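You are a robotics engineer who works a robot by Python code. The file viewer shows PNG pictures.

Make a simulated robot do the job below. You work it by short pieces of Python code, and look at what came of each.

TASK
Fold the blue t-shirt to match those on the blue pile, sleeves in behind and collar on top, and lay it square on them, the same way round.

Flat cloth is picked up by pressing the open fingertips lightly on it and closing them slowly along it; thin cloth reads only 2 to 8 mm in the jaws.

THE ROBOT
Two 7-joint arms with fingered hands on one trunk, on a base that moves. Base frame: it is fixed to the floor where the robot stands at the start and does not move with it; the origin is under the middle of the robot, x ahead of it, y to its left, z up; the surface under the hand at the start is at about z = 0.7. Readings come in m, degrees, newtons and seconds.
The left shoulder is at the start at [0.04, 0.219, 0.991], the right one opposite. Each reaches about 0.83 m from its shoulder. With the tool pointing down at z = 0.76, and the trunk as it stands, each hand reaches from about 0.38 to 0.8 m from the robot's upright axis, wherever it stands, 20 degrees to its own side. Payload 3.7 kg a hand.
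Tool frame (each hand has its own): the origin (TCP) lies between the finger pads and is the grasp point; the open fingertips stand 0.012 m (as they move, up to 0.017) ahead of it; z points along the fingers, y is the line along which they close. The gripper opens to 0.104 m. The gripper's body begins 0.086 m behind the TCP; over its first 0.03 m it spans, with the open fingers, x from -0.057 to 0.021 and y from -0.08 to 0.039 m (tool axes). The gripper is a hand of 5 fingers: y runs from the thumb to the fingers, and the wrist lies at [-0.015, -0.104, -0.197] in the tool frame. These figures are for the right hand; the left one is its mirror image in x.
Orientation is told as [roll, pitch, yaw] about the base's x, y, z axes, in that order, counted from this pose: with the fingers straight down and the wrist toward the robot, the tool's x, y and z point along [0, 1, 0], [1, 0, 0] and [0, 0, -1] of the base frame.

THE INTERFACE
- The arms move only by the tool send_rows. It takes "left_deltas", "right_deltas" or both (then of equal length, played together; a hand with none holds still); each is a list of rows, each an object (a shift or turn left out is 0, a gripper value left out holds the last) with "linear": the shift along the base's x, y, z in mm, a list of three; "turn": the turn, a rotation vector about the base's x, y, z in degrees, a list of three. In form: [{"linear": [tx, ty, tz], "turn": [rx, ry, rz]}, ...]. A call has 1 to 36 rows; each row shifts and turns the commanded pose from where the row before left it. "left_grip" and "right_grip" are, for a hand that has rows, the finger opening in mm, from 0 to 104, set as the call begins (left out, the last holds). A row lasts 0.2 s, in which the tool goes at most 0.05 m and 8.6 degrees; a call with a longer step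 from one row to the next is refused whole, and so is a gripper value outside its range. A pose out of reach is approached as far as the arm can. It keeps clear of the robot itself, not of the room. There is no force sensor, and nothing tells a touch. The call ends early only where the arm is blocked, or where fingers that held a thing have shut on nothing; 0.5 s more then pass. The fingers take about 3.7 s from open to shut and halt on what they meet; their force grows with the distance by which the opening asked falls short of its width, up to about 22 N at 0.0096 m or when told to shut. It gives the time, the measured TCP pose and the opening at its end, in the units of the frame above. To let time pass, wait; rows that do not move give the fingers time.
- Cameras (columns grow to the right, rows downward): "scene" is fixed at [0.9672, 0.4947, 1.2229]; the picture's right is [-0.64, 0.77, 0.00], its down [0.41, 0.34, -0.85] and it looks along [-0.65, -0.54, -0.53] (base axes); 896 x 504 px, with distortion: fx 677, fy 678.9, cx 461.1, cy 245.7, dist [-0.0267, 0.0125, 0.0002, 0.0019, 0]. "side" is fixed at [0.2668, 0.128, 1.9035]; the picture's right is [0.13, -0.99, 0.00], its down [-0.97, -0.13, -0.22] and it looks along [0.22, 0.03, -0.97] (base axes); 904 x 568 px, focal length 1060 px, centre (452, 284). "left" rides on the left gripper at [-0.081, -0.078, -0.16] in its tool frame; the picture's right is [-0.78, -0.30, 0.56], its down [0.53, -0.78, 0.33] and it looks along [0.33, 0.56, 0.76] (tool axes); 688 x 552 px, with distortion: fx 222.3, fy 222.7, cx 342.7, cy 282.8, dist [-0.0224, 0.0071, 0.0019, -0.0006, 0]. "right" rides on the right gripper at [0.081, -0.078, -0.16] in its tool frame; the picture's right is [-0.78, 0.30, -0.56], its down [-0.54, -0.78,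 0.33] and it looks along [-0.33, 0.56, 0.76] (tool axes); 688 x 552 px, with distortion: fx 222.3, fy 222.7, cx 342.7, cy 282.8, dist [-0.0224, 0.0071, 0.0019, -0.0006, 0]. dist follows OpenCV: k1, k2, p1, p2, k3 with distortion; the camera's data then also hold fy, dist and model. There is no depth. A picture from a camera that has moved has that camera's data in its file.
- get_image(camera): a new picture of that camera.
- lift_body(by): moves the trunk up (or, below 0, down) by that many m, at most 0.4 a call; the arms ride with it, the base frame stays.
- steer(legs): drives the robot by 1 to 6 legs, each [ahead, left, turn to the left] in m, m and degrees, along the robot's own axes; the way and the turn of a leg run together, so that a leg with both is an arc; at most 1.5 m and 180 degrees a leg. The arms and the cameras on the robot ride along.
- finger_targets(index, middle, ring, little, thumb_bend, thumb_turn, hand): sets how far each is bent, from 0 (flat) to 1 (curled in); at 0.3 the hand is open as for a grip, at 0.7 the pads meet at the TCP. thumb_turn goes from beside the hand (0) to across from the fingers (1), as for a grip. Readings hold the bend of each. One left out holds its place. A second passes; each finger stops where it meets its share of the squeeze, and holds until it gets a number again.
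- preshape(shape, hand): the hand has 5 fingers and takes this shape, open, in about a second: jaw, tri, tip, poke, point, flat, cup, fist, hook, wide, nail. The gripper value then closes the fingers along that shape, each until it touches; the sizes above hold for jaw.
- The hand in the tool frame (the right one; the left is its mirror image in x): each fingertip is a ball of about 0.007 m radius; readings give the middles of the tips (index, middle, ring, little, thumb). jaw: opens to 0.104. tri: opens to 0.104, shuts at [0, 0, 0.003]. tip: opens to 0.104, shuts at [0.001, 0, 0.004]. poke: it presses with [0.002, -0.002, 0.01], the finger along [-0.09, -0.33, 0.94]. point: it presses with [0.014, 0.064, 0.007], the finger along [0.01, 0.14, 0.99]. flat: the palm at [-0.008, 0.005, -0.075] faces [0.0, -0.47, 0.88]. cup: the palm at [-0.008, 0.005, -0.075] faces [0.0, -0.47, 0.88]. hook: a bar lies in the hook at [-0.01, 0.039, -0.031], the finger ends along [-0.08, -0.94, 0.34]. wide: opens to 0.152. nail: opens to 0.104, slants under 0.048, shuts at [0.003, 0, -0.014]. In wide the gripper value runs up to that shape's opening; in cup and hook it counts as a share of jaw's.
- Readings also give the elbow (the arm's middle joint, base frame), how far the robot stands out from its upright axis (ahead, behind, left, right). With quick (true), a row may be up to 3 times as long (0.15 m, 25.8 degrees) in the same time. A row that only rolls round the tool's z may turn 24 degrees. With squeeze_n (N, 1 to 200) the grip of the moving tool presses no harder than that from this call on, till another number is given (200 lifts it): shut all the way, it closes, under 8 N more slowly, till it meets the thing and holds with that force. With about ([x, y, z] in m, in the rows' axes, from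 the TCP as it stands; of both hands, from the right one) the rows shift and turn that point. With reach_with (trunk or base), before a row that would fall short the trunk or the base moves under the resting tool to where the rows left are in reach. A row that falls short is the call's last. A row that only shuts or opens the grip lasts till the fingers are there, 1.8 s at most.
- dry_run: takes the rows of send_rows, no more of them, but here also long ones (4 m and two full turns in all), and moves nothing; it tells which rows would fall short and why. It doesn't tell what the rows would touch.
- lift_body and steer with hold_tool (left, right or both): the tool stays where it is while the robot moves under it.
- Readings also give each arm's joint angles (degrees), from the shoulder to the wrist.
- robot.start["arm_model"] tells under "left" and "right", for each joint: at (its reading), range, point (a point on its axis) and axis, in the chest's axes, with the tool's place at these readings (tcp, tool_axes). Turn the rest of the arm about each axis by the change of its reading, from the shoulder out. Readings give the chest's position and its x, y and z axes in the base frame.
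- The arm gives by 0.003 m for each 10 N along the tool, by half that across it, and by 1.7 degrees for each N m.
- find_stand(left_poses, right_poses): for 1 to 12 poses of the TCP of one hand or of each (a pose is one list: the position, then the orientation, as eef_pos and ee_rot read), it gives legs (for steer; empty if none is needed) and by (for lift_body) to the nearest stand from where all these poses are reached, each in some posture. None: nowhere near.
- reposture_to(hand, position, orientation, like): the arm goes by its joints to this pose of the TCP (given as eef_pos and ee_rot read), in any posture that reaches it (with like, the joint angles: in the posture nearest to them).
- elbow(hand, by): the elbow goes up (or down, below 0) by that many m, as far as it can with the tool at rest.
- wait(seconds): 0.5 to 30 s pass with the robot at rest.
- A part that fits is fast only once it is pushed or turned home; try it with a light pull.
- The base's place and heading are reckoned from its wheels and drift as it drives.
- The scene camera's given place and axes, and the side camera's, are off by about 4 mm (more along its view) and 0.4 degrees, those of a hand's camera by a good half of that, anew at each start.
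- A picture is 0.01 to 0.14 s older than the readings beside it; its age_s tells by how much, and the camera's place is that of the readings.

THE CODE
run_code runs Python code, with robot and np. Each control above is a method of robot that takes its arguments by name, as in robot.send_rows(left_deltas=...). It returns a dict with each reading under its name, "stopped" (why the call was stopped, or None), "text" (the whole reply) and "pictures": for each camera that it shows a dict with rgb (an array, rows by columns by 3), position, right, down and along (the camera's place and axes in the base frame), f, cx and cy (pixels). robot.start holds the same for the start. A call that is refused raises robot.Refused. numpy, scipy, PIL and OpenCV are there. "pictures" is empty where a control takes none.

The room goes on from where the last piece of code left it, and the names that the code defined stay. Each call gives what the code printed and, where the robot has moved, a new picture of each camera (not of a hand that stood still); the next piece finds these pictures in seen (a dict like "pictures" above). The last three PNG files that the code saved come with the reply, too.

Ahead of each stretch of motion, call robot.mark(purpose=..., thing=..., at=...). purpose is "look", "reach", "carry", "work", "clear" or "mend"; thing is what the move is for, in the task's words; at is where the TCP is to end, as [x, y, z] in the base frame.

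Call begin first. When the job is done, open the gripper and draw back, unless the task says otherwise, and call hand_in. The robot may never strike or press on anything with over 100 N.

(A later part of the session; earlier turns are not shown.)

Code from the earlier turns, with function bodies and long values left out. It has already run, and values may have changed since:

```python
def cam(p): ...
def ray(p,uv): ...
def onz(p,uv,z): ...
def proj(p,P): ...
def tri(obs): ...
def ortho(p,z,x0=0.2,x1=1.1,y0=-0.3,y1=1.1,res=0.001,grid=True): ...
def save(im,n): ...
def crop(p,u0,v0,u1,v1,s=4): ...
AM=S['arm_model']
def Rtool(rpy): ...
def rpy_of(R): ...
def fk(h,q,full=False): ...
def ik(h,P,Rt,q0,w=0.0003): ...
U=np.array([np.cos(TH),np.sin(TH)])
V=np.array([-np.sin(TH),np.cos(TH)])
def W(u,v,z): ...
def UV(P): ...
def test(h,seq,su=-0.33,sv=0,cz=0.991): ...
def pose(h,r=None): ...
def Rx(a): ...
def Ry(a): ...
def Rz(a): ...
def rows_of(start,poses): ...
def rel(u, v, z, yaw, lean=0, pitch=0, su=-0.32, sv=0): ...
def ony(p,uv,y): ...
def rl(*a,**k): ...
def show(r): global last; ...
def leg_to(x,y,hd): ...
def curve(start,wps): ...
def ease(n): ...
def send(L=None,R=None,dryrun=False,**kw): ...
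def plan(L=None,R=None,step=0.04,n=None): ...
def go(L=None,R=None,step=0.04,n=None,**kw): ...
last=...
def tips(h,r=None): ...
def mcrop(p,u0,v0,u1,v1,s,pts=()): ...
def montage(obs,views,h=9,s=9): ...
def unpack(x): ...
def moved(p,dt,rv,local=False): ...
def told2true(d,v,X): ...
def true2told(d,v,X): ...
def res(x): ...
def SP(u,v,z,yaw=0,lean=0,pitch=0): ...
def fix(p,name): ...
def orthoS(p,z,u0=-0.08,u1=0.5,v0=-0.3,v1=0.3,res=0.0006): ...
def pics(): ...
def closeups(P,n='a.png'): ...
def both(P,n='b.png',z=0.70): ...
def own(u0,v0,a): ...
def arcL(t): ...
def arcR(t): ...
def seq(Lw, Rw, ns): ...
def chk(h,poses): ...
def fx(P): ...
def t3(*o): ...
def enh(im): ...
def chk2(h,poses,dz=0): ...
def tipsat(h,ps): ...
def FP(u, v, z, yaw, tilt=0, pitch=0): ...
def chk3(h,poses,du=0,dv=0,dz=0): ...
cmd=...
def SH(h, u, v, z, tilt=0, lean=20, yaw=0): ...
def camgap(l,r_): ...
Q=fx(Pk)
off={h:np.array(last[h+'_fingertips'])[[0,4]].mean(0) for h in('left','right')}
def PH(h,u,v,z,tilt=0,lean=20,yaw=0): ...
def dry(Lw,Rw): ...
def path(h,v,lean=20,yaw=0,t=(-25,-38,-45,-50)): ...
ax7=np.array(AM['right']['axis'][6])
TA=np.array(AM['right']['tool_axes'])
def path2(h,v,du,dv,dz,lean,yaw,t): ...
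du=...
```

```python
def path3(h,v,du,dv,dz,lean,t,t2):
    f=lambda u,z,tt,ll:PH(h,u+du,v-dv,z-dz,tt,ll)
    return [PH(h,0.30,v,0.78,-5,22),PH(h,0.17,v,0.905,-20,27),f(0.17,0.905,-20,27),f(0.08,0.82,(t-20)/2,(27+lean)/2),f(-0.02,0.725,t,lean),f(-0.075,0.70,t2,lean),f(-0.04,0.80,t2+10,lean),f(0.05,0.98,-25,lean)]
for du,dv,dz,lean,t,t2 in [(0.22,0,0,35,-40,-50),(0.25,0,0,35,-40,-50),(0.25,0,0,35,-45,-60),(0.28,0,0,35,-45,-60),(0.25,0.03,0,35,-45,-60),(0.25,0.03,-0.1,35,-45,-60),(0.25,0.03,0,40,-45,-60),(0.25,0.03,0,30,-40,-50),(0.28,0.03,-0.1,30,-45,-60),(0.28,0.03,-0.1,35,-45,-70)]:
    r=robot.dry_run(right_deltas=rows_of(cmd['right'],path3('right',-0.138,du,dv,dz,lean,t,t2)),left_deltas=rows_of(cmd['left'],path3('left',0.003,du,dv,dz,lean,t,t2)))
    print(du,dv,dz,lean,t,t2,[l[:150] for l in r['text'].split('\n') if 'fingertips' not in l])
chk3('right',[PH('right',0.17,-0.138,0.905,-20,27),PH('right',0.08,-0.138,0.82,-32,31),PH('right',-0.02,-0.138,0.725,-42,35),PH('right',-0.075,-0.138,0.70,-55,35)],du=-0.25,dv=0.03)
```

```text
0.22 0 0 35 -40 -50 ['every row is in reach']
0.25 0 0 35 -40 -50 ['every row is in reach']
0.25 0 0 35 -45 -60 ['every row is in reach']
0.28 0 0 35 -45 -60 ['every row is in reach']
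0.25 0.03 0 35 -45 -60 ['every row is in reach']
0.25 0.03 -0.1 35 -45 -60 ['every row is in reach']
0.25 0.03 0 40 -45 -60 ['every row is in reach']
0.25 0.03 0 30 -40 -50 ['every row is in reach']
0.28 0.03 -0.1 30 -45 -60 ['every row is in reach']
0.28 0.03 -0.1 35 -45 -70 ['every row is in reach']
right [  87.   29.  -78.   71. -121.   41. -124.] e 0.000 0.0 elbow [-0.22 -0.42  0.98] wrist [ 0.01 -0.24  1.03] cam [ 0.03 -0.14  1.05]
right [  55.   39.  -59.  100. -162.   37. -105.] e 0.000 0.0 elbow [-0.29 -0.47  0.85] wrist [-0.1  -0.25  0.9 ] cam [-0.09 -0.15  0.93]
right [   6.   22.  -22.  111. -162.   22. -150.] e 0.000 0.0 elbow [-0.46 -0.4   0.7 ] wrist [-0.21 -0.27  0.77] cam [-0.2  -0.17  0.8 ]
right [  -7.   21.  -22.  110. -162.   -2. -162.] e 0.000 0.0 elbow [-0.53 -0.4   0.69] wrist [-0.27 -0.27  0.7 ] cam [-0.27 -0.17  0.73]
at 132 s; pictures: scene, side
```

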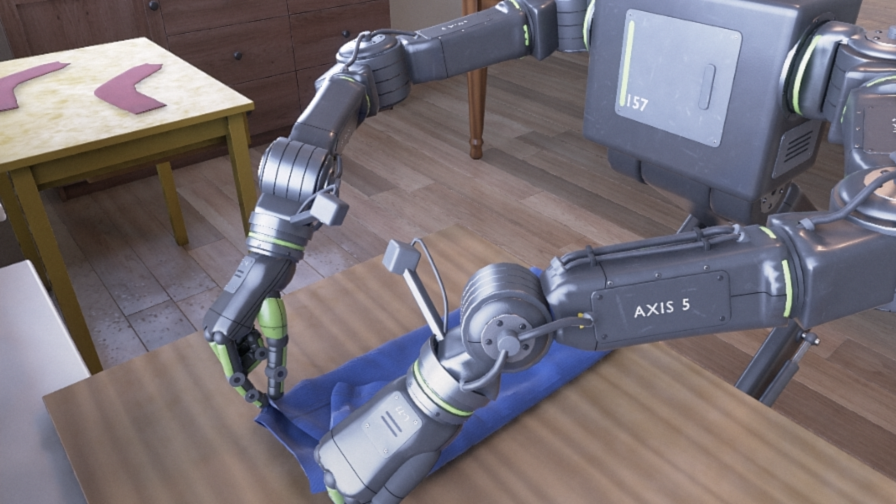

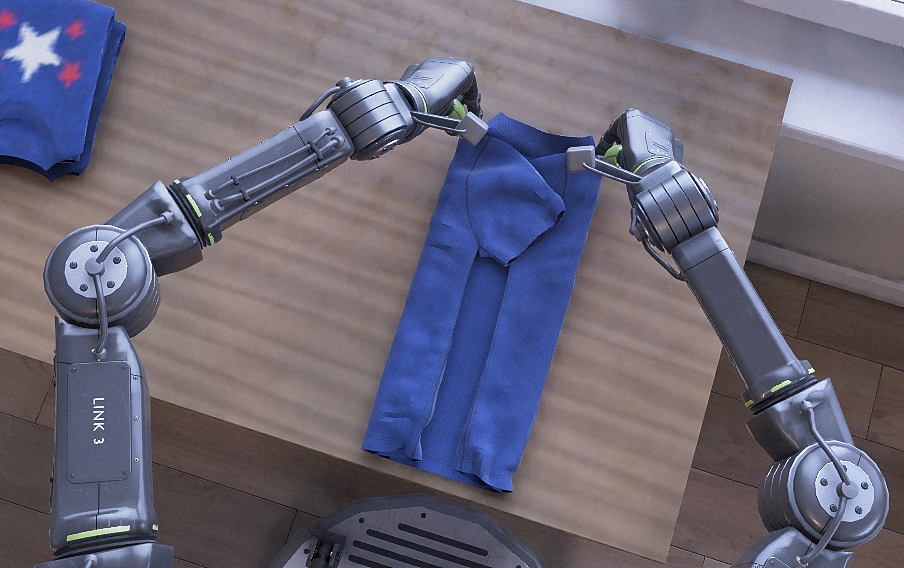

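```python
robot.mark(purpose='work',thing='collar end of the blue t-shirt (fold in half)',at=list(W(0.175,-0.07,0.90)))
Lw=[PH('left',0.325,0.003,0.757,-2,21),PH('left',0.26,0.002,0.820,-10,24),PH('left',0.175,0.0005,0.900,-20,28)]
Rw=[PH('right',0.332,-0.138,0.760,-2,21),PH('right',0.264,-0.139,0.825,-10,24),PH('right',0.175,-0.1405,0.908,-20,28)]
l,r=seq(Lw,Rw,[2,4,6]);print(len(l),camgap(l,r))
if send(l,r,dryrun=True):
    rr=send(l,r)
    for h in('left','right'):print(UV(tips(h)[[0,4]]),tips(h)[[0,4],2],np.linalg.norm(tips(h)[0]-tips(h)[4]),last[h+'_joint angles'])
```

```text
14 0.10328656952480346
dry ok
stopped None
time 134.9
left_eef_pos [0.543, 0.2026, 0.9035]
left_ee_rot [-27.8, -19.6, -10.2]
left_width 0.0
right_eef_pos [0.5106, 0.0579, 0.9078]
right_ee_rot [27.7, -20.0, -10.1]
right_width 0.004
robot x, y, heading [0.0527, 0.179, -8.8]
chest position [0.0525, 0.1829, 0.9899]
left uvz [0.1739 0.0048] 0.9035 err [-0.8  0.5  0.1] tips [-0.0028, 0.0064, 0.0055] [-0.0011, -0.0083, 0.0039] [0.66, 1.0, 1.0, 1.0, 0.7, 1.0]
right uvz [ 0.1674 -0.1434] 0.9078 err [-0.6 -0.6 -0.6] tips [0.0003, 0.0141, 0.004] [0.0, -0.0006, 0.0033] [0.64, 1.0, 1.0, 1.0, 0.7, 1.0]
["left joints allow a turn about the tool's z of: [30.0, -100.0]", "right joints allow a turn about the tool's z of: [300.0, -50.0]"]
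[[ 0.18112351 -0.00028488]
 [ 0.1670704   0.00198966]] [0.90229381 0.89794908] 0.014884219831754681 [99.2, 58.4, -92.3, 130.8, 43.6, -53.0, 95.0]
[[ 0.1818001  -0.14124483]
 [ 0.16782233 -0.14183584]] [0.90942554 0.90484919] 0.014719714671147646 [85.9, 47.1, -76.3, 132.0, -141.0, 70.0, -83.6]
at 135 s; pictures: scene, right, left, side
```

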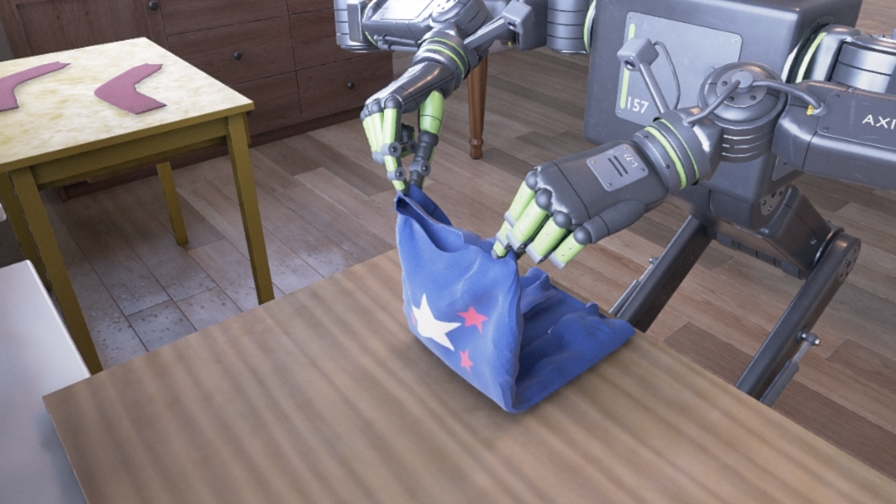

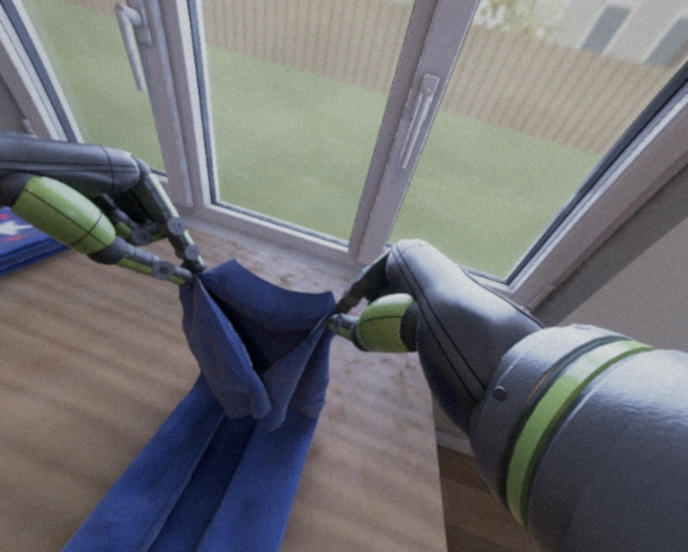

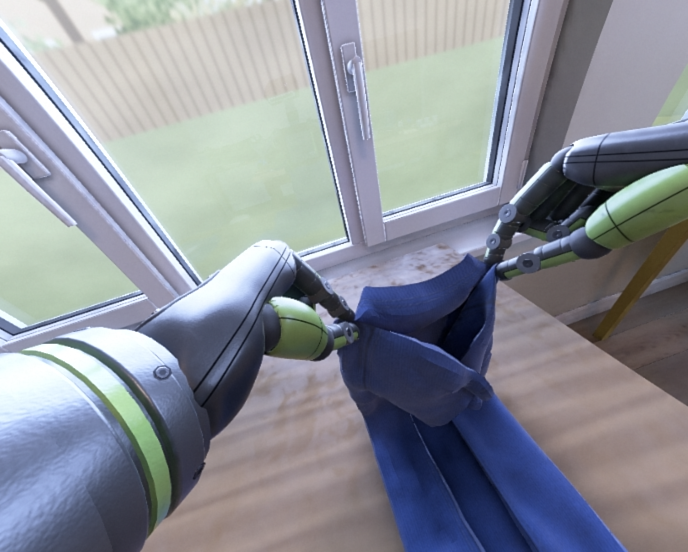

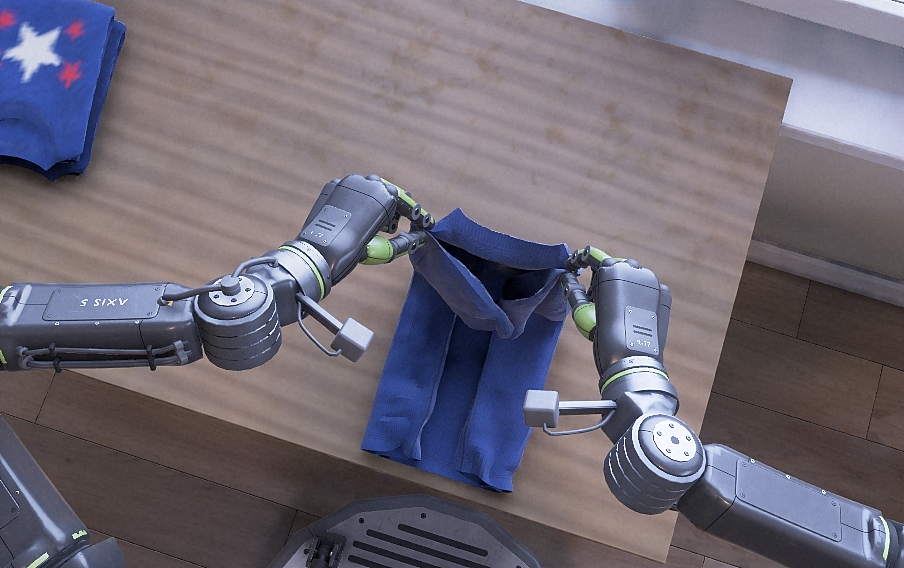

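```python
Pk=pics();Q=fx(Pk)
save(np.hstack([enh(crop(Pk['side'],390,190,600,400,4)),enh(crop(Pk['scene'],380,170,660,450,3))]),'s.png')
g=lambda im:(255*(im/255.)**0.6).astype(np.uint8)
save(np.hstack([g(crop(Pk['left'],320,240,540,460,4)),g(crop(Pk['right'],150,240,370,460,4))]),'h.png')
```

```text
at 137 s; pictures: s.png, h.png
```

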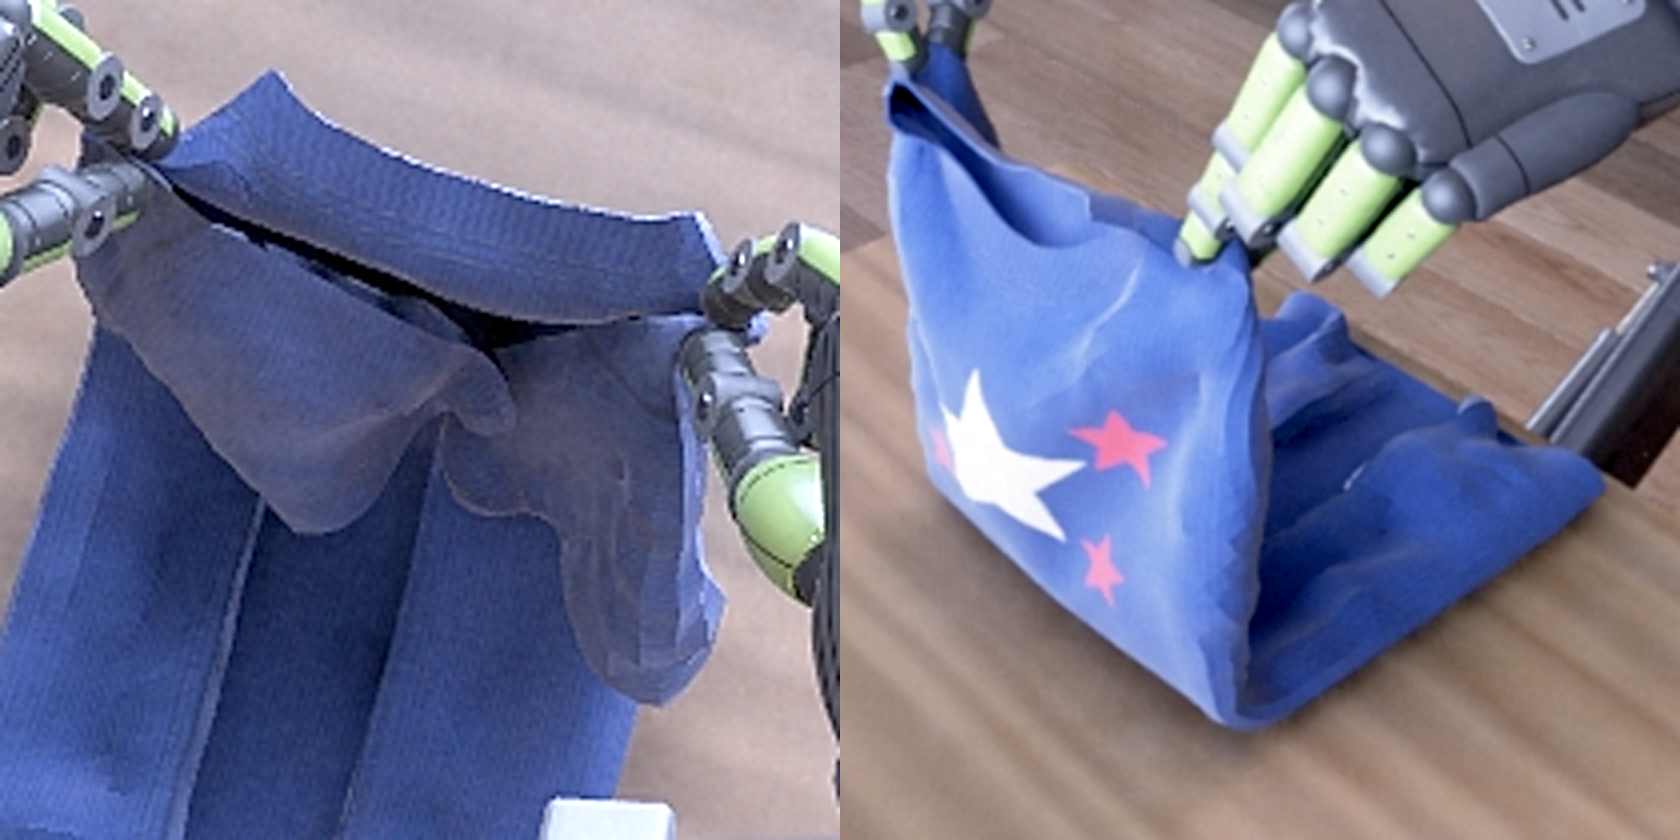

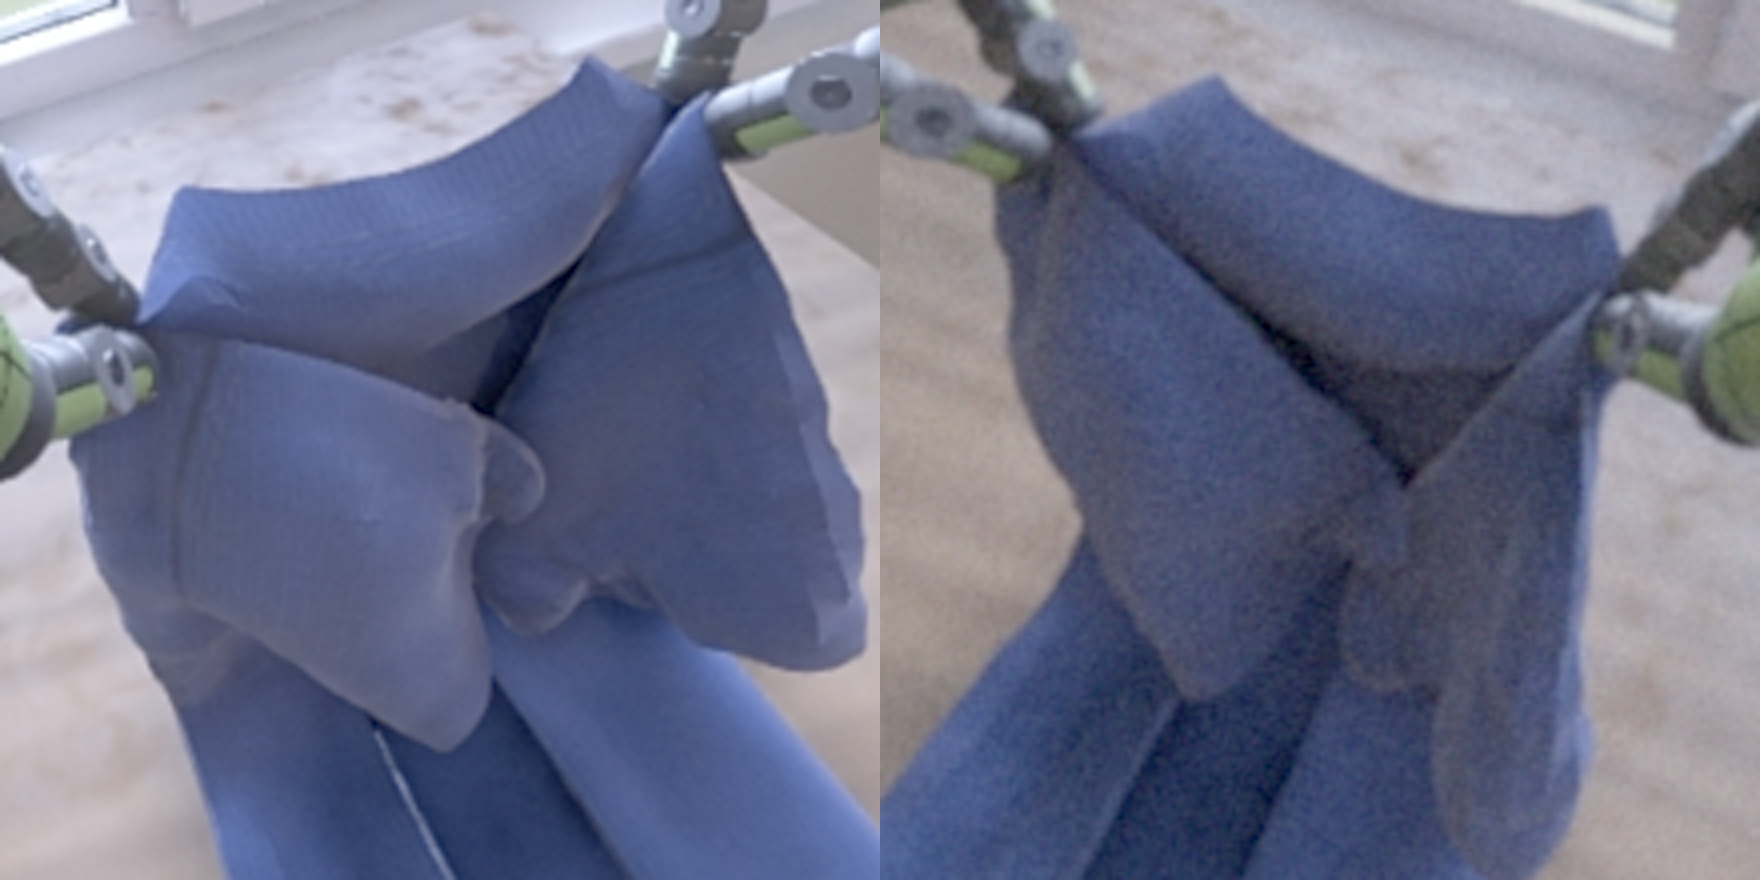

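```python
t3(('side',(555,366)),('left',(527.5,406)),('right',(307.5,459)))
t3(('side',(469,323)),('left',(431,427.5)),('right',(229,415)))
t3(('side',(390+490/4,190+515/4)),('left',(320+530/4,240+633/4)),('right',(150+(1390-880)/4,240+690/4)))
t3(('side',(390+505/4,190+430/4)),('left',(320+520/4,240+520/4)),('right',(150+(1390-880)/4,240+565/4)))
t3(('side',(390+273/4,190+70/4)),('left',(320+183/4,240+187/4)),('right',(150+(1215-880)/4,240+75/4)))
t3(('side',(390+700/4,190+213/4)),('left',(320+590/4,240+57/4)),('right',(150+(1605-880)/4,240+207/4)))
print(UV(onz(Q['scene'],(380+(1240-840)/3,170+728/3),0.70)))
P2=pics()
save(np.hstack([enh(crop(P2['side'],350,190,600,500,3)),enh(crop(P2['scene'],360,160,670,470,3))]),'s.png')
save(np.hstack([g(crop(P2['left'],320,240,600,550,3)),g(crop(P2['right'],100,240,380,550,3))]),'h.png')
```

```text
[ 0.1119 -0.1597  0.7464] [0.0019, 0.001, 0.0024]
[ 0.1297 -0.0537  0.7342] [0.0028, 0.0015, 0.0015]
[ 0.1559 -0.1014  0.7154] [0.0026, 0.001, 0.0026]
[ 0.1641 -0.0968  0.7798] [0.002, 0.0018, 0.0022]
[ 0.2031 -0.0221  0.9095] [0.002, 0.0019, 0.0005]
[ 0.1998 -0.1288  0.9108] [0.0009, 0.001, 0.0011]
[[0.16473716 0.01578462]]
at 137 s; pictures: s.png, h.png
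```

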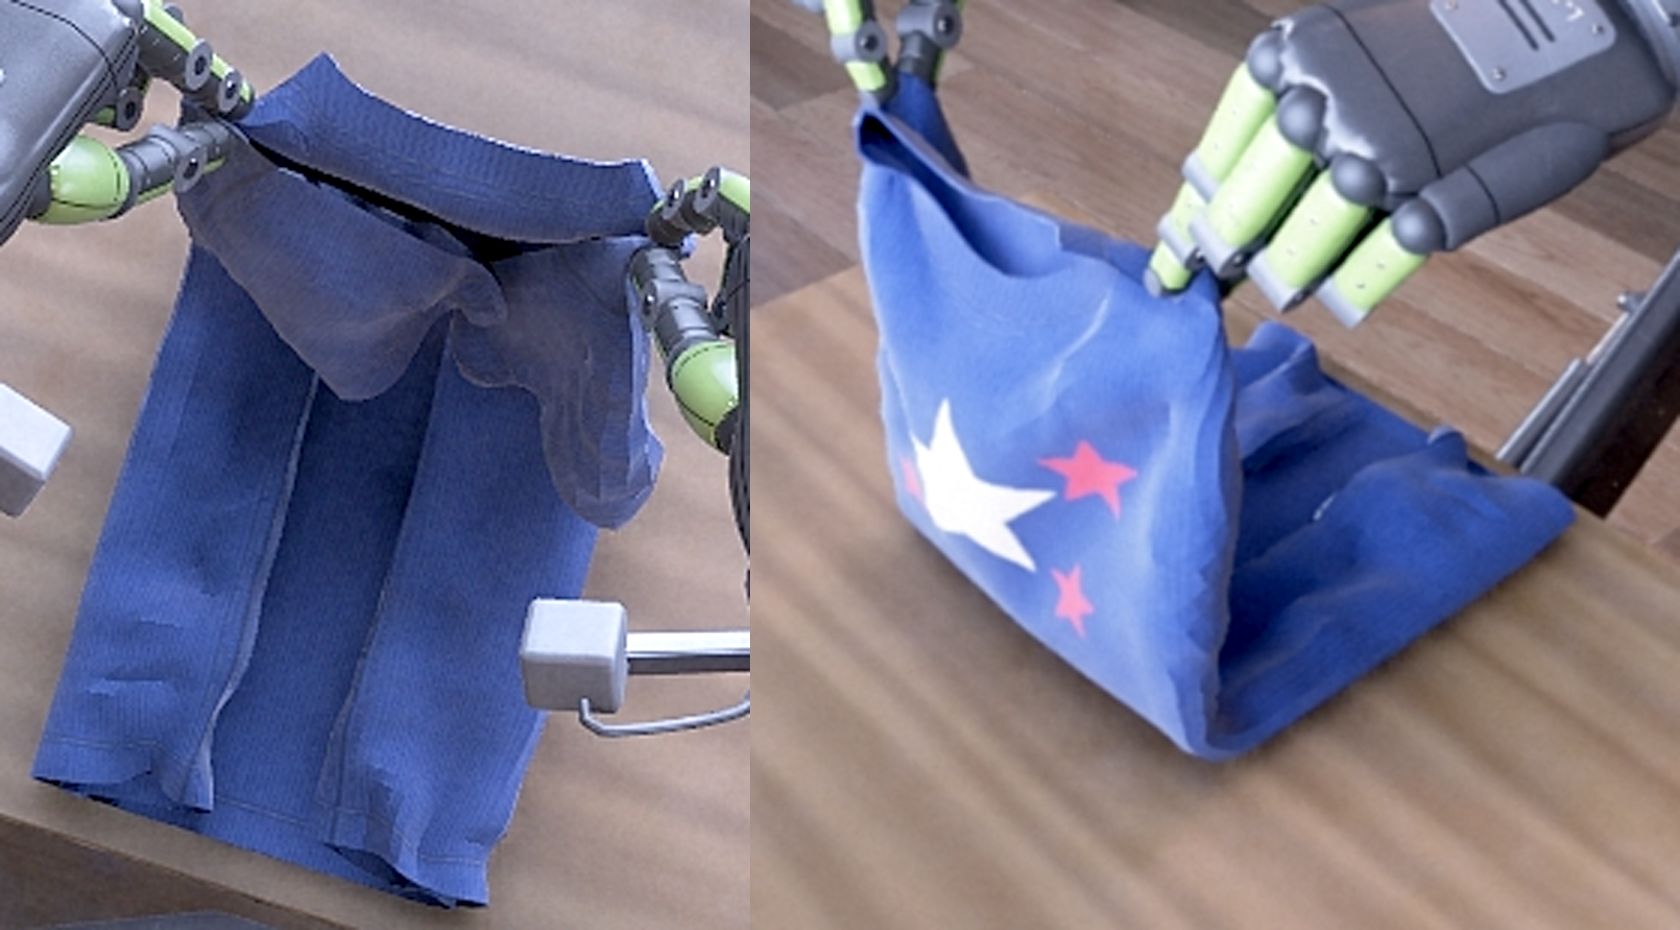

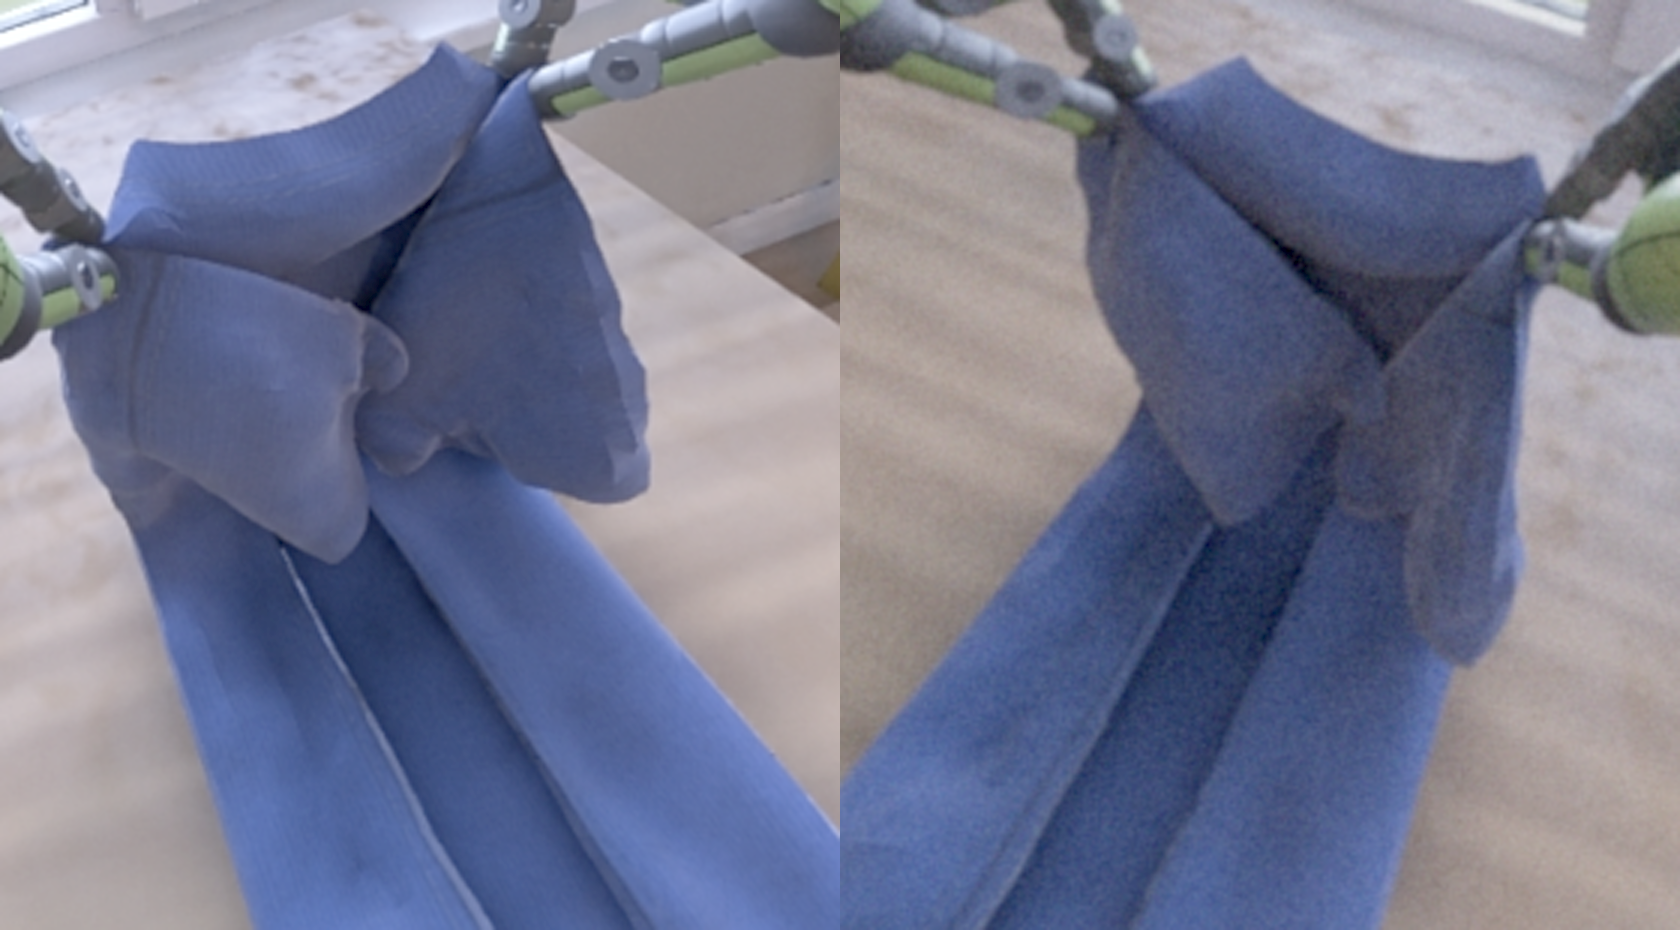

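```python
x0,y0,h0=last['robot x, y, heading']
tgt=np.array([x0,y0])-0.245*U+0.03*V
lg=leg_to(tgt[0],tgt[1],h0);print(lg)
robot.mark(purpose='work',thing='collar end of the blue t-shirt (fold in half)',at=list(W(-0.02,-0.07,0.73)))
rr=robot.steer(legs=[lg],hold_tool='both');show(rr)
for h in('left','right'):print(np.round((pose(h)[0]-cmd[h][0])*1000,1),UV(tips(h)[[0,4]]),tips(h)[[0,4],2],np.linalg.norm(tips(h)[0]-tips(h)[4]),last[h+'_joint angles'])
cmd={h:pose(h) for h in('left','right')}
```

```text
[-0.24425631927687763, 0.03555067500501239, 0.0]
stopped None
time 142.7
left_eef_pos [0.5348, 0.1998, 0.9037]
left_ee_rot [-28.0, -19.9, -10.5]
left_width 0.0
right_eef_pos [0.5019, 0.0552, 0.9079]
right_ee_rot [28.0, -20.1, -10.5]
right_width 0.004
robot x, y, heading [-0.1905, 0.2603, -9.7]
chest position [-0.1898, 0.2586, 0.9878]
[-9.  -2.3  0.3] [[ 0.17351518 -0.0045296 ]
 [ 0.15981161 -0.00222865]] [0.90254822 0.89814165] 0.014577379737113254 [96.8, 26.0, -95.1, 65.6, 72.6, -30.7, 56.8]
[-9.3 -3.3 -0.5] [[ 0.17371632 -0.14551153]
 [ 0.15974383 -0.14600751]] [0.90956118 0.90495754] 0.014719714671147655 [88.8, 30.1, -79.3, 70.7, -117.6, 39.4, -124.4]
at 143 s; pictures: scene, right, left, side
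```

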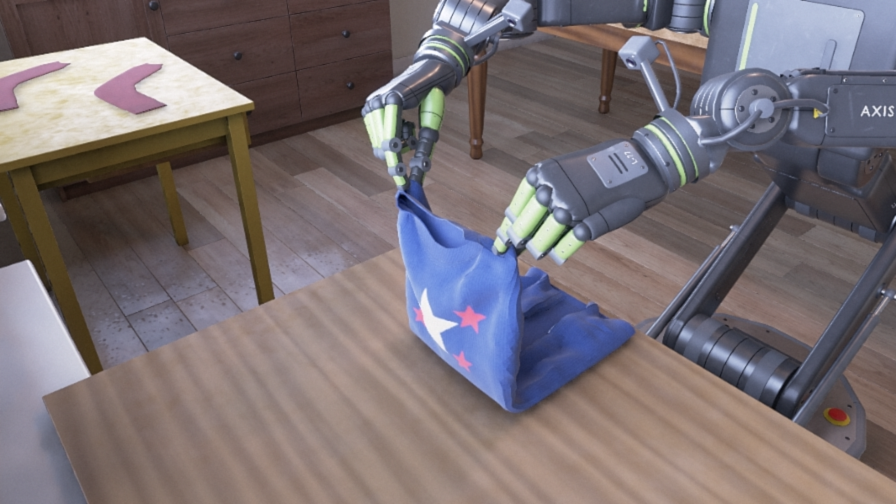

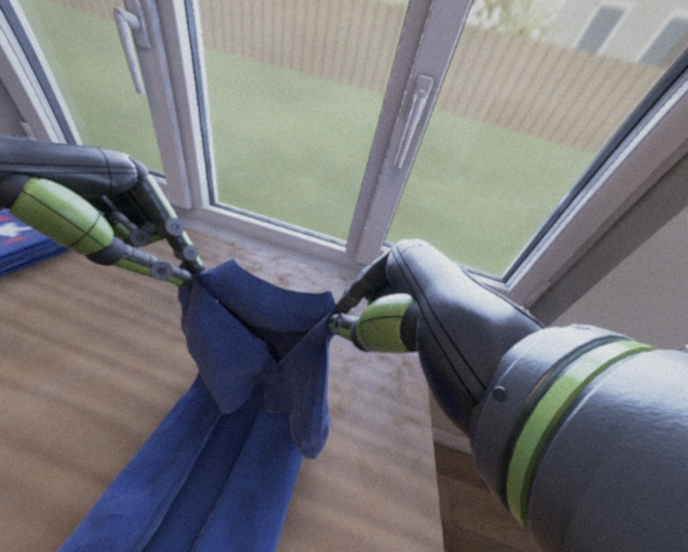

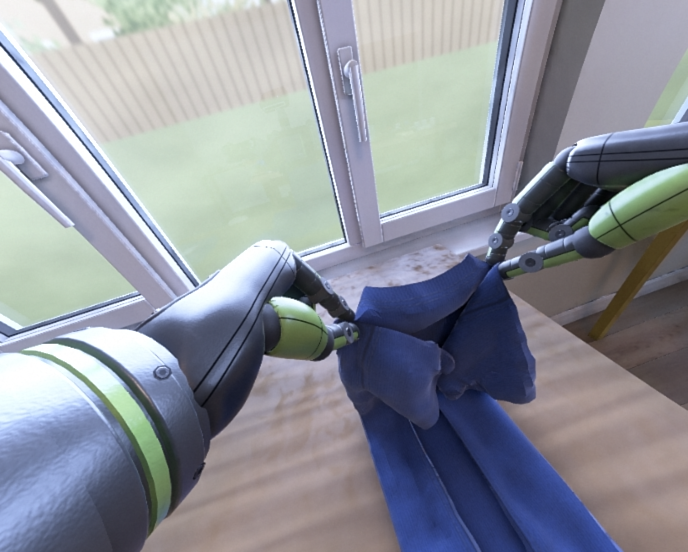

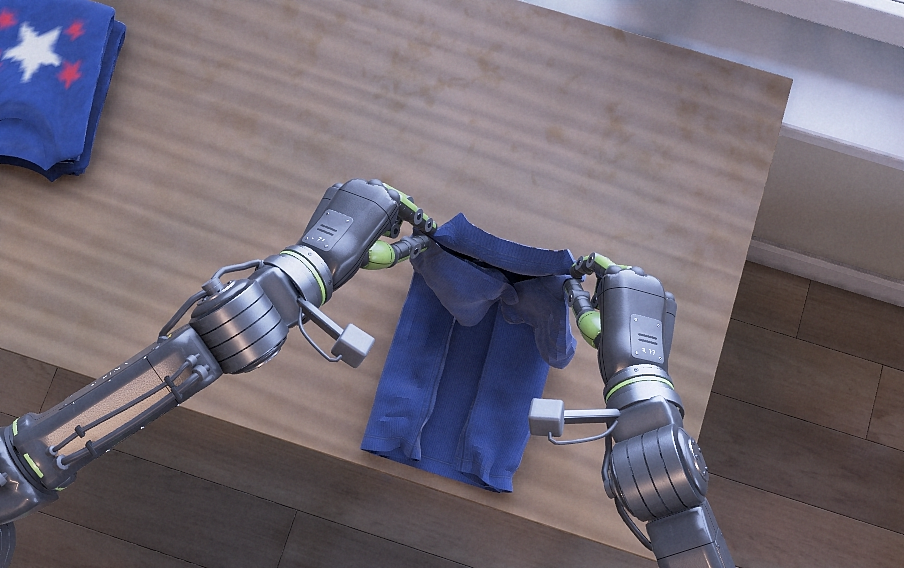

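```python
Pk.update(seen);Q=fx(Pk)
T=np.vstack([tips('left')[[0,4]],tips('right')[[0,4]]])
a=mcrop(Q['side'],390,190,610,380,4,T)
Lw=[PH('left',0.163,-0.008,0.898,-23,34)]
Rw=[PH('right',0.163,-0.092,0.898,-23,36)]
l,r=seq(Lw,Rw,[5]);print(len(l),camgap(l,r))
if send(l,r,dryrun=True):
    rr=send(l,r)
    for h in('left','right'):print(UV(tips(h)[[0,4]]),tips(h)[[0,4],2],np.linalg.norm(tips(h)[0]-tips(h)[4]),last[h+'_joint angles'])
Pk=pics();Q=fx(Pk)
T=np.vstack([tips('left')[[0,4]],tips('right')[[0,4]]])
save(np.hstack([a,mcrop(Q['side'],390,190,610,380,4,T)]),'s.png')
save(np.hstack([g(crop(Pk['left'],320,240,600,550,3)),g(crop(Pk['right'],100,240,380,550,3))]),'h.png')
```

```text
7 0.14186852659289936
dry ok
stopped None
time 145.2
left_eef_pos [0.5311, 0.1964, 0.9008]
left_ee_rot [-34.1, -22.9, -10.2]
left_width 0.0
right_eef_pos [0.5085, 0.1085, 0.8971]
right_ee_rot [36.0, -22.7, -10.0]
right_width 0.004
robot x, y, heading [-0.1904, 0.2602, -9.7]
chest position [-0.1889, 0.259, 0.9875]
left uvz [ 0.1633 -0.0034] 0.9008 err [ 0.6  0.2 -0.2] tips [-0.0028, 0.0064, 0.0055] [-0.0011, -0.008, 0.004] [0.66, 1.0, 1.0, 1.0, 0.7, 1.0]
right uvz [ 0.1564 -0.0939] 0.8971 err [ 0.6  0.6 -0.6] tips [0.0009, 0.0148, 0.0038] [0.0, -0.0006, 0.0033] [0.64, 1.0, 1.0, 1.0, 0.7, 1.0]
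["left joints allow a turn about the tool's z of: [0.0, -90.0]", "right joints allow a turn about the tool's z of: [90.0, -10.0]"]
[[ 0.17032836 -0.0088355 ]
 [ 0.15695478 -0.0065635 ]] [0.90054108 0.89520392] 0.014577379737113292 [93.6, 28.7, -93.2, 68.4, 69.6, -23.8, 59.6]
[[ 0.17107643 -0.09093499]
 [ 0.15691919 -0.09198171]] [0.90046331 0.8944055 ] 0.015434377214516992 [84.1, 26.6, -77.5, 70.9, -122.7, 31.6, -118.5]
at 146 s; pictures: scene, right, left, side, s.png, h.png
```

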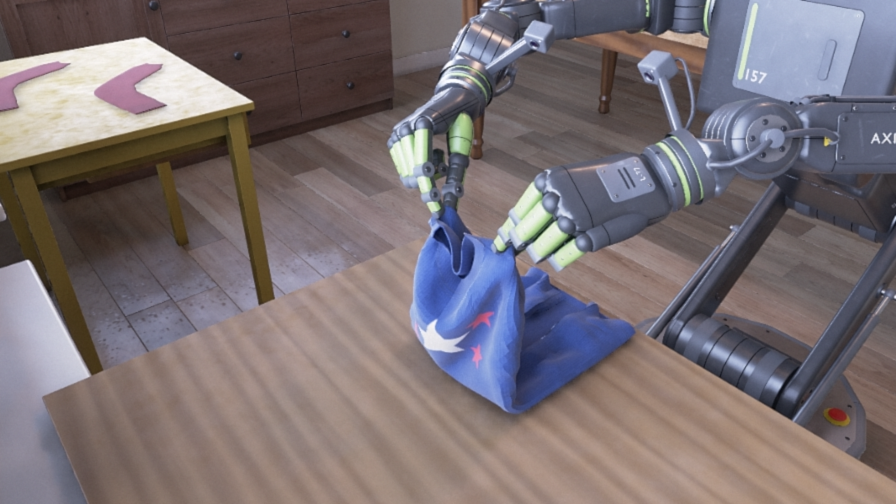

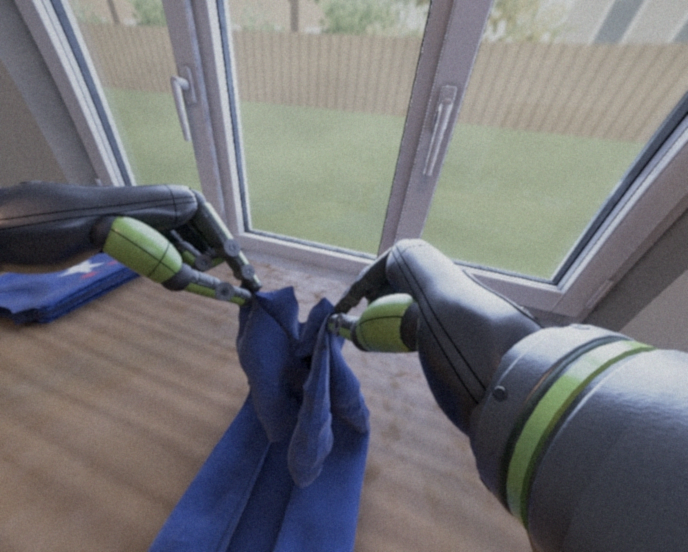

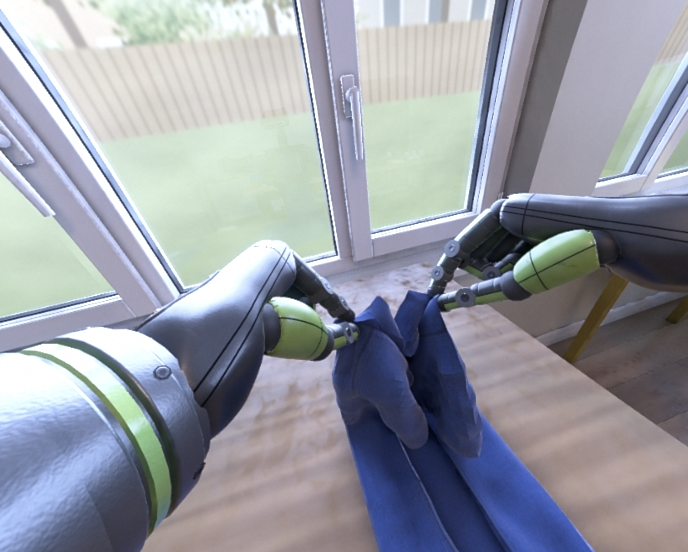

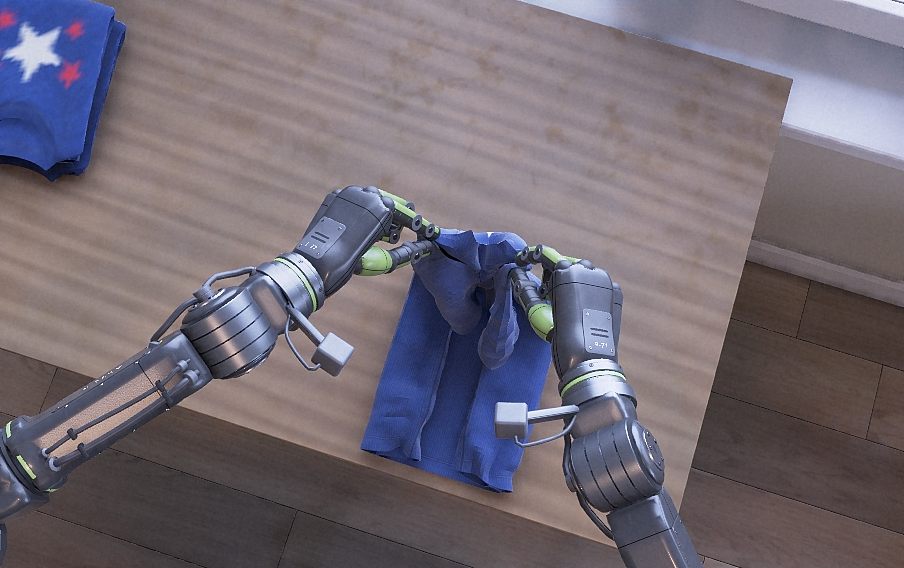

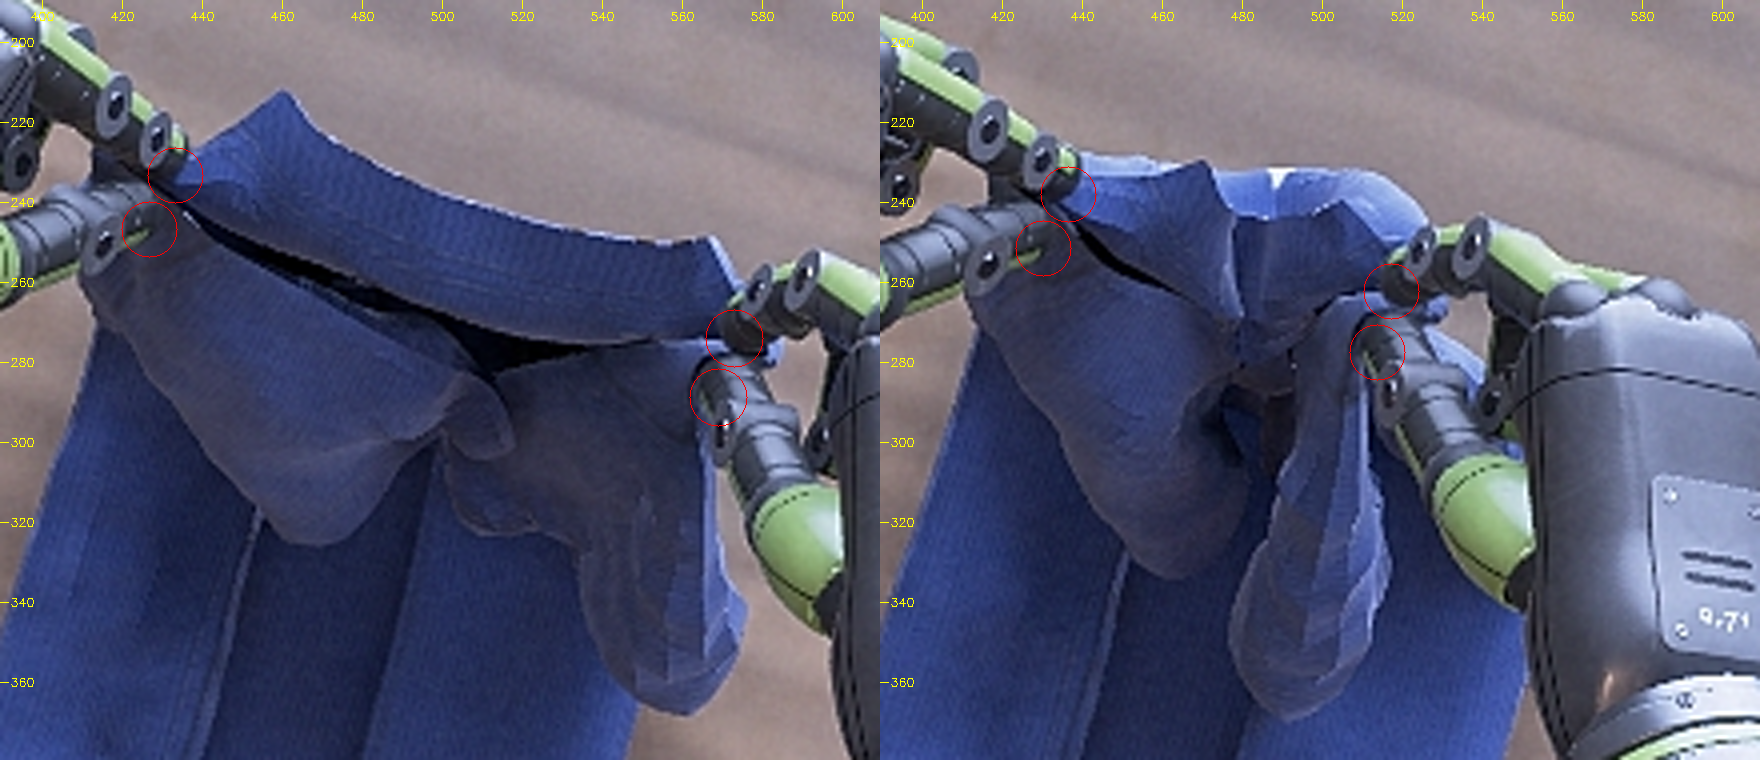

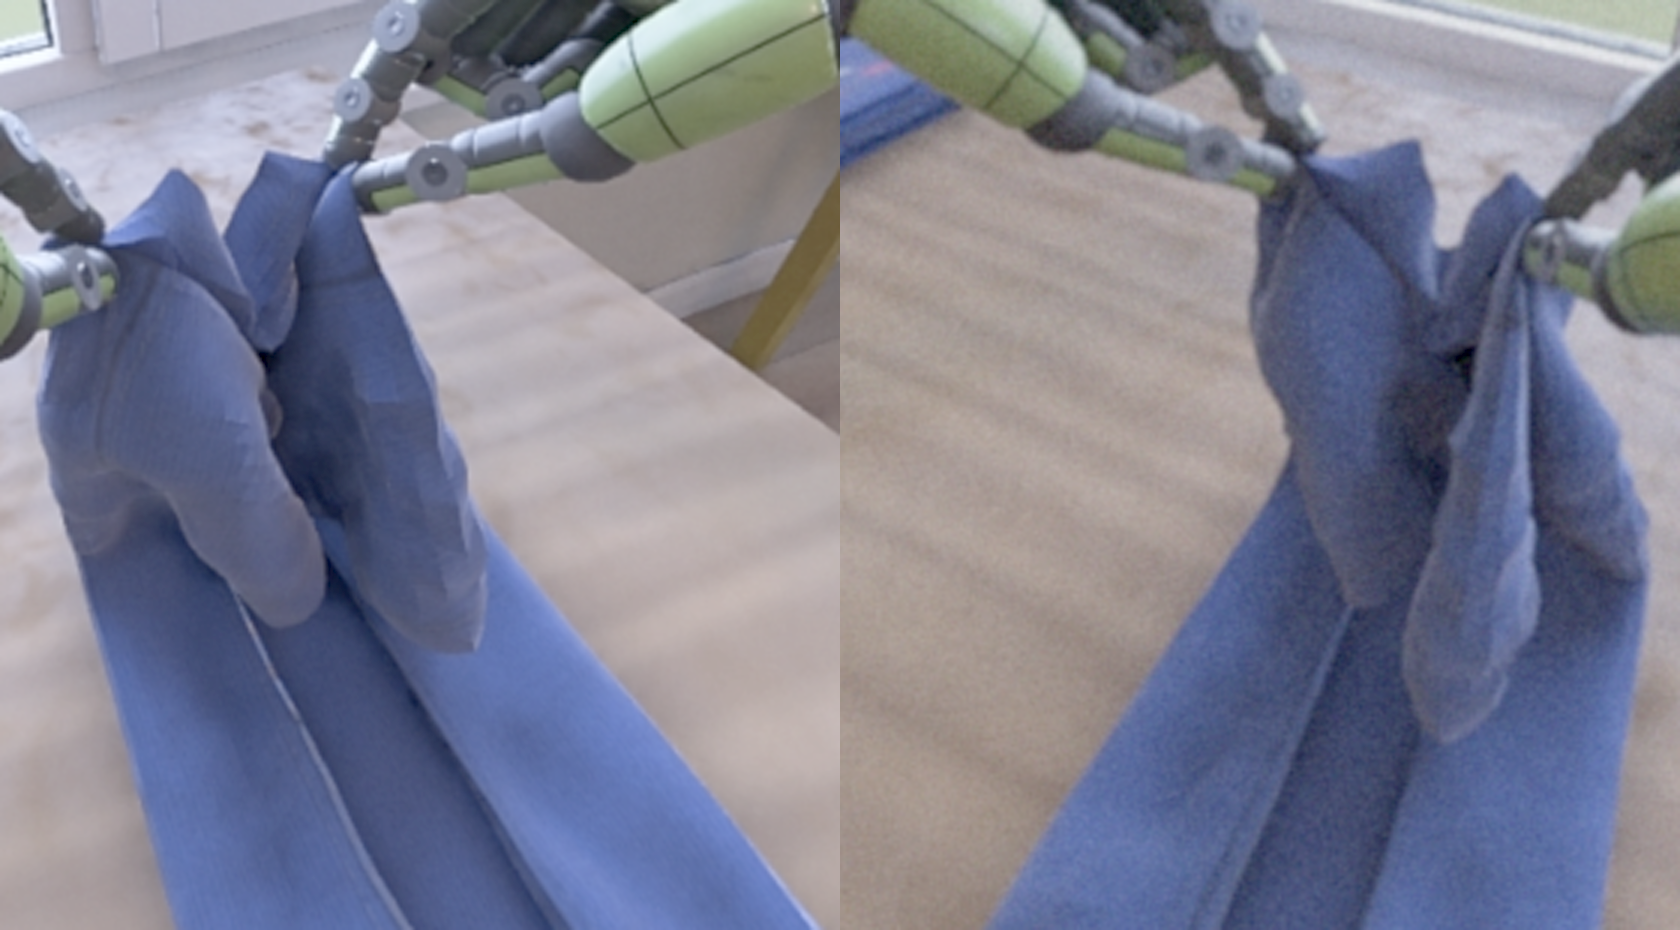

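```python
Lw=[PH('left',0.125,-0.008,0.865,-28,35),PH('left',0.09,-0.007,0.833,-32,35),PH('left',0.05,-0.003,0.795,-37,35)]
Rw=[PH('right',0.122,-0.092,0.866,-28,36),PH('right',0.085,-0.103,0.836,-32,36),PH('right',0.043,-0.134,0.797,-37,36)]
l,r=seq(Lw,Rw,[3,3,4]);print(len(l),camgap(l,r))
if send(l,r,dryrun=True):
    rr=send(l,r)
    for h in('left','right'):print(UV(tips(h)[[0,4]]),tips(h)[[0,4],2],np.linalg.norm(tips(h)[0]-tips(h)[4]),last[h+'_joint angles'])
Pk=pics();Q=fx(Pk)
T=np.vstack([tips('left')[[0,4]],tips('right')[[0,4]]])
save(np.hstack([mcrop(Q['side'],340,230,610,510,3,T),mcrop(Q['scene'],380,200,660,480,3,T)]),'s.png')
save(np.hstack([g(crop(Pk['left'],320,240,600,550,3)),g(crop(Pk['right'],100,240,380,550,3))]),'h.png')
```

```text
12 0.14179707249336784
dry ok
stopped None
time 148.4
left_eef_pos [0.42, 0.221, 0.7978]
left_ee_rot [-35.2, -37.2, -10.0]
left_width 0.0
right_eef_pos [0.3828, 0.0882, 0.7952]
right_ee_rot [35.8, -37.0, -10.0]
right_width 0.004
robot x, y, heading [-0.1904, 0.2602, -9.7]
chest position [-0.1905, 0.2593, 0.9876]
left uvz [0.0496 0.0013] 0.7978 err [ 0.5 -0.1  0. ] tips [-0.0028, 0.0064, 0.0055] [-0.0011, -0.008, 0.004] [0.66, 1.0, 1.0, 1.0, 0.7, 1.0]
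right uvz [ 0.0363 -0.136 ] 0.7952 err [0.1 0.6 0.2] tips [0.0009, 0.0148, 0.0038] [0.0, -0.0006, 0.0033] [0.64, 1.0, 1.0, 1.0, 0.7, 1.0]
["left joints allow a turn about the tool's z of: [310.0, -150.0]", "right joints allow a turn about the tool's z of: [10.0, -130.0]"]
[[ 0.05643726 -0.00413202]
 [ 0.04481471 -0.0018985 ]] [0.7993752  0.79086475] 0.014577379737113285 [54.1, 41.7, -66.3, 101.8, 0.1, -28.2, 93.0]
[[ 0.04960634 -0.13297514]
 [ 0.03738193 -0.13401891]] [0.80206588 0.79270135] 0.015434377214516919 [35.1, 34.5, -40.8, 105.4, -163.8, 31.5, -119.7]
at 148 s; pictures: scene, right, left, side, s.png, h.png
```

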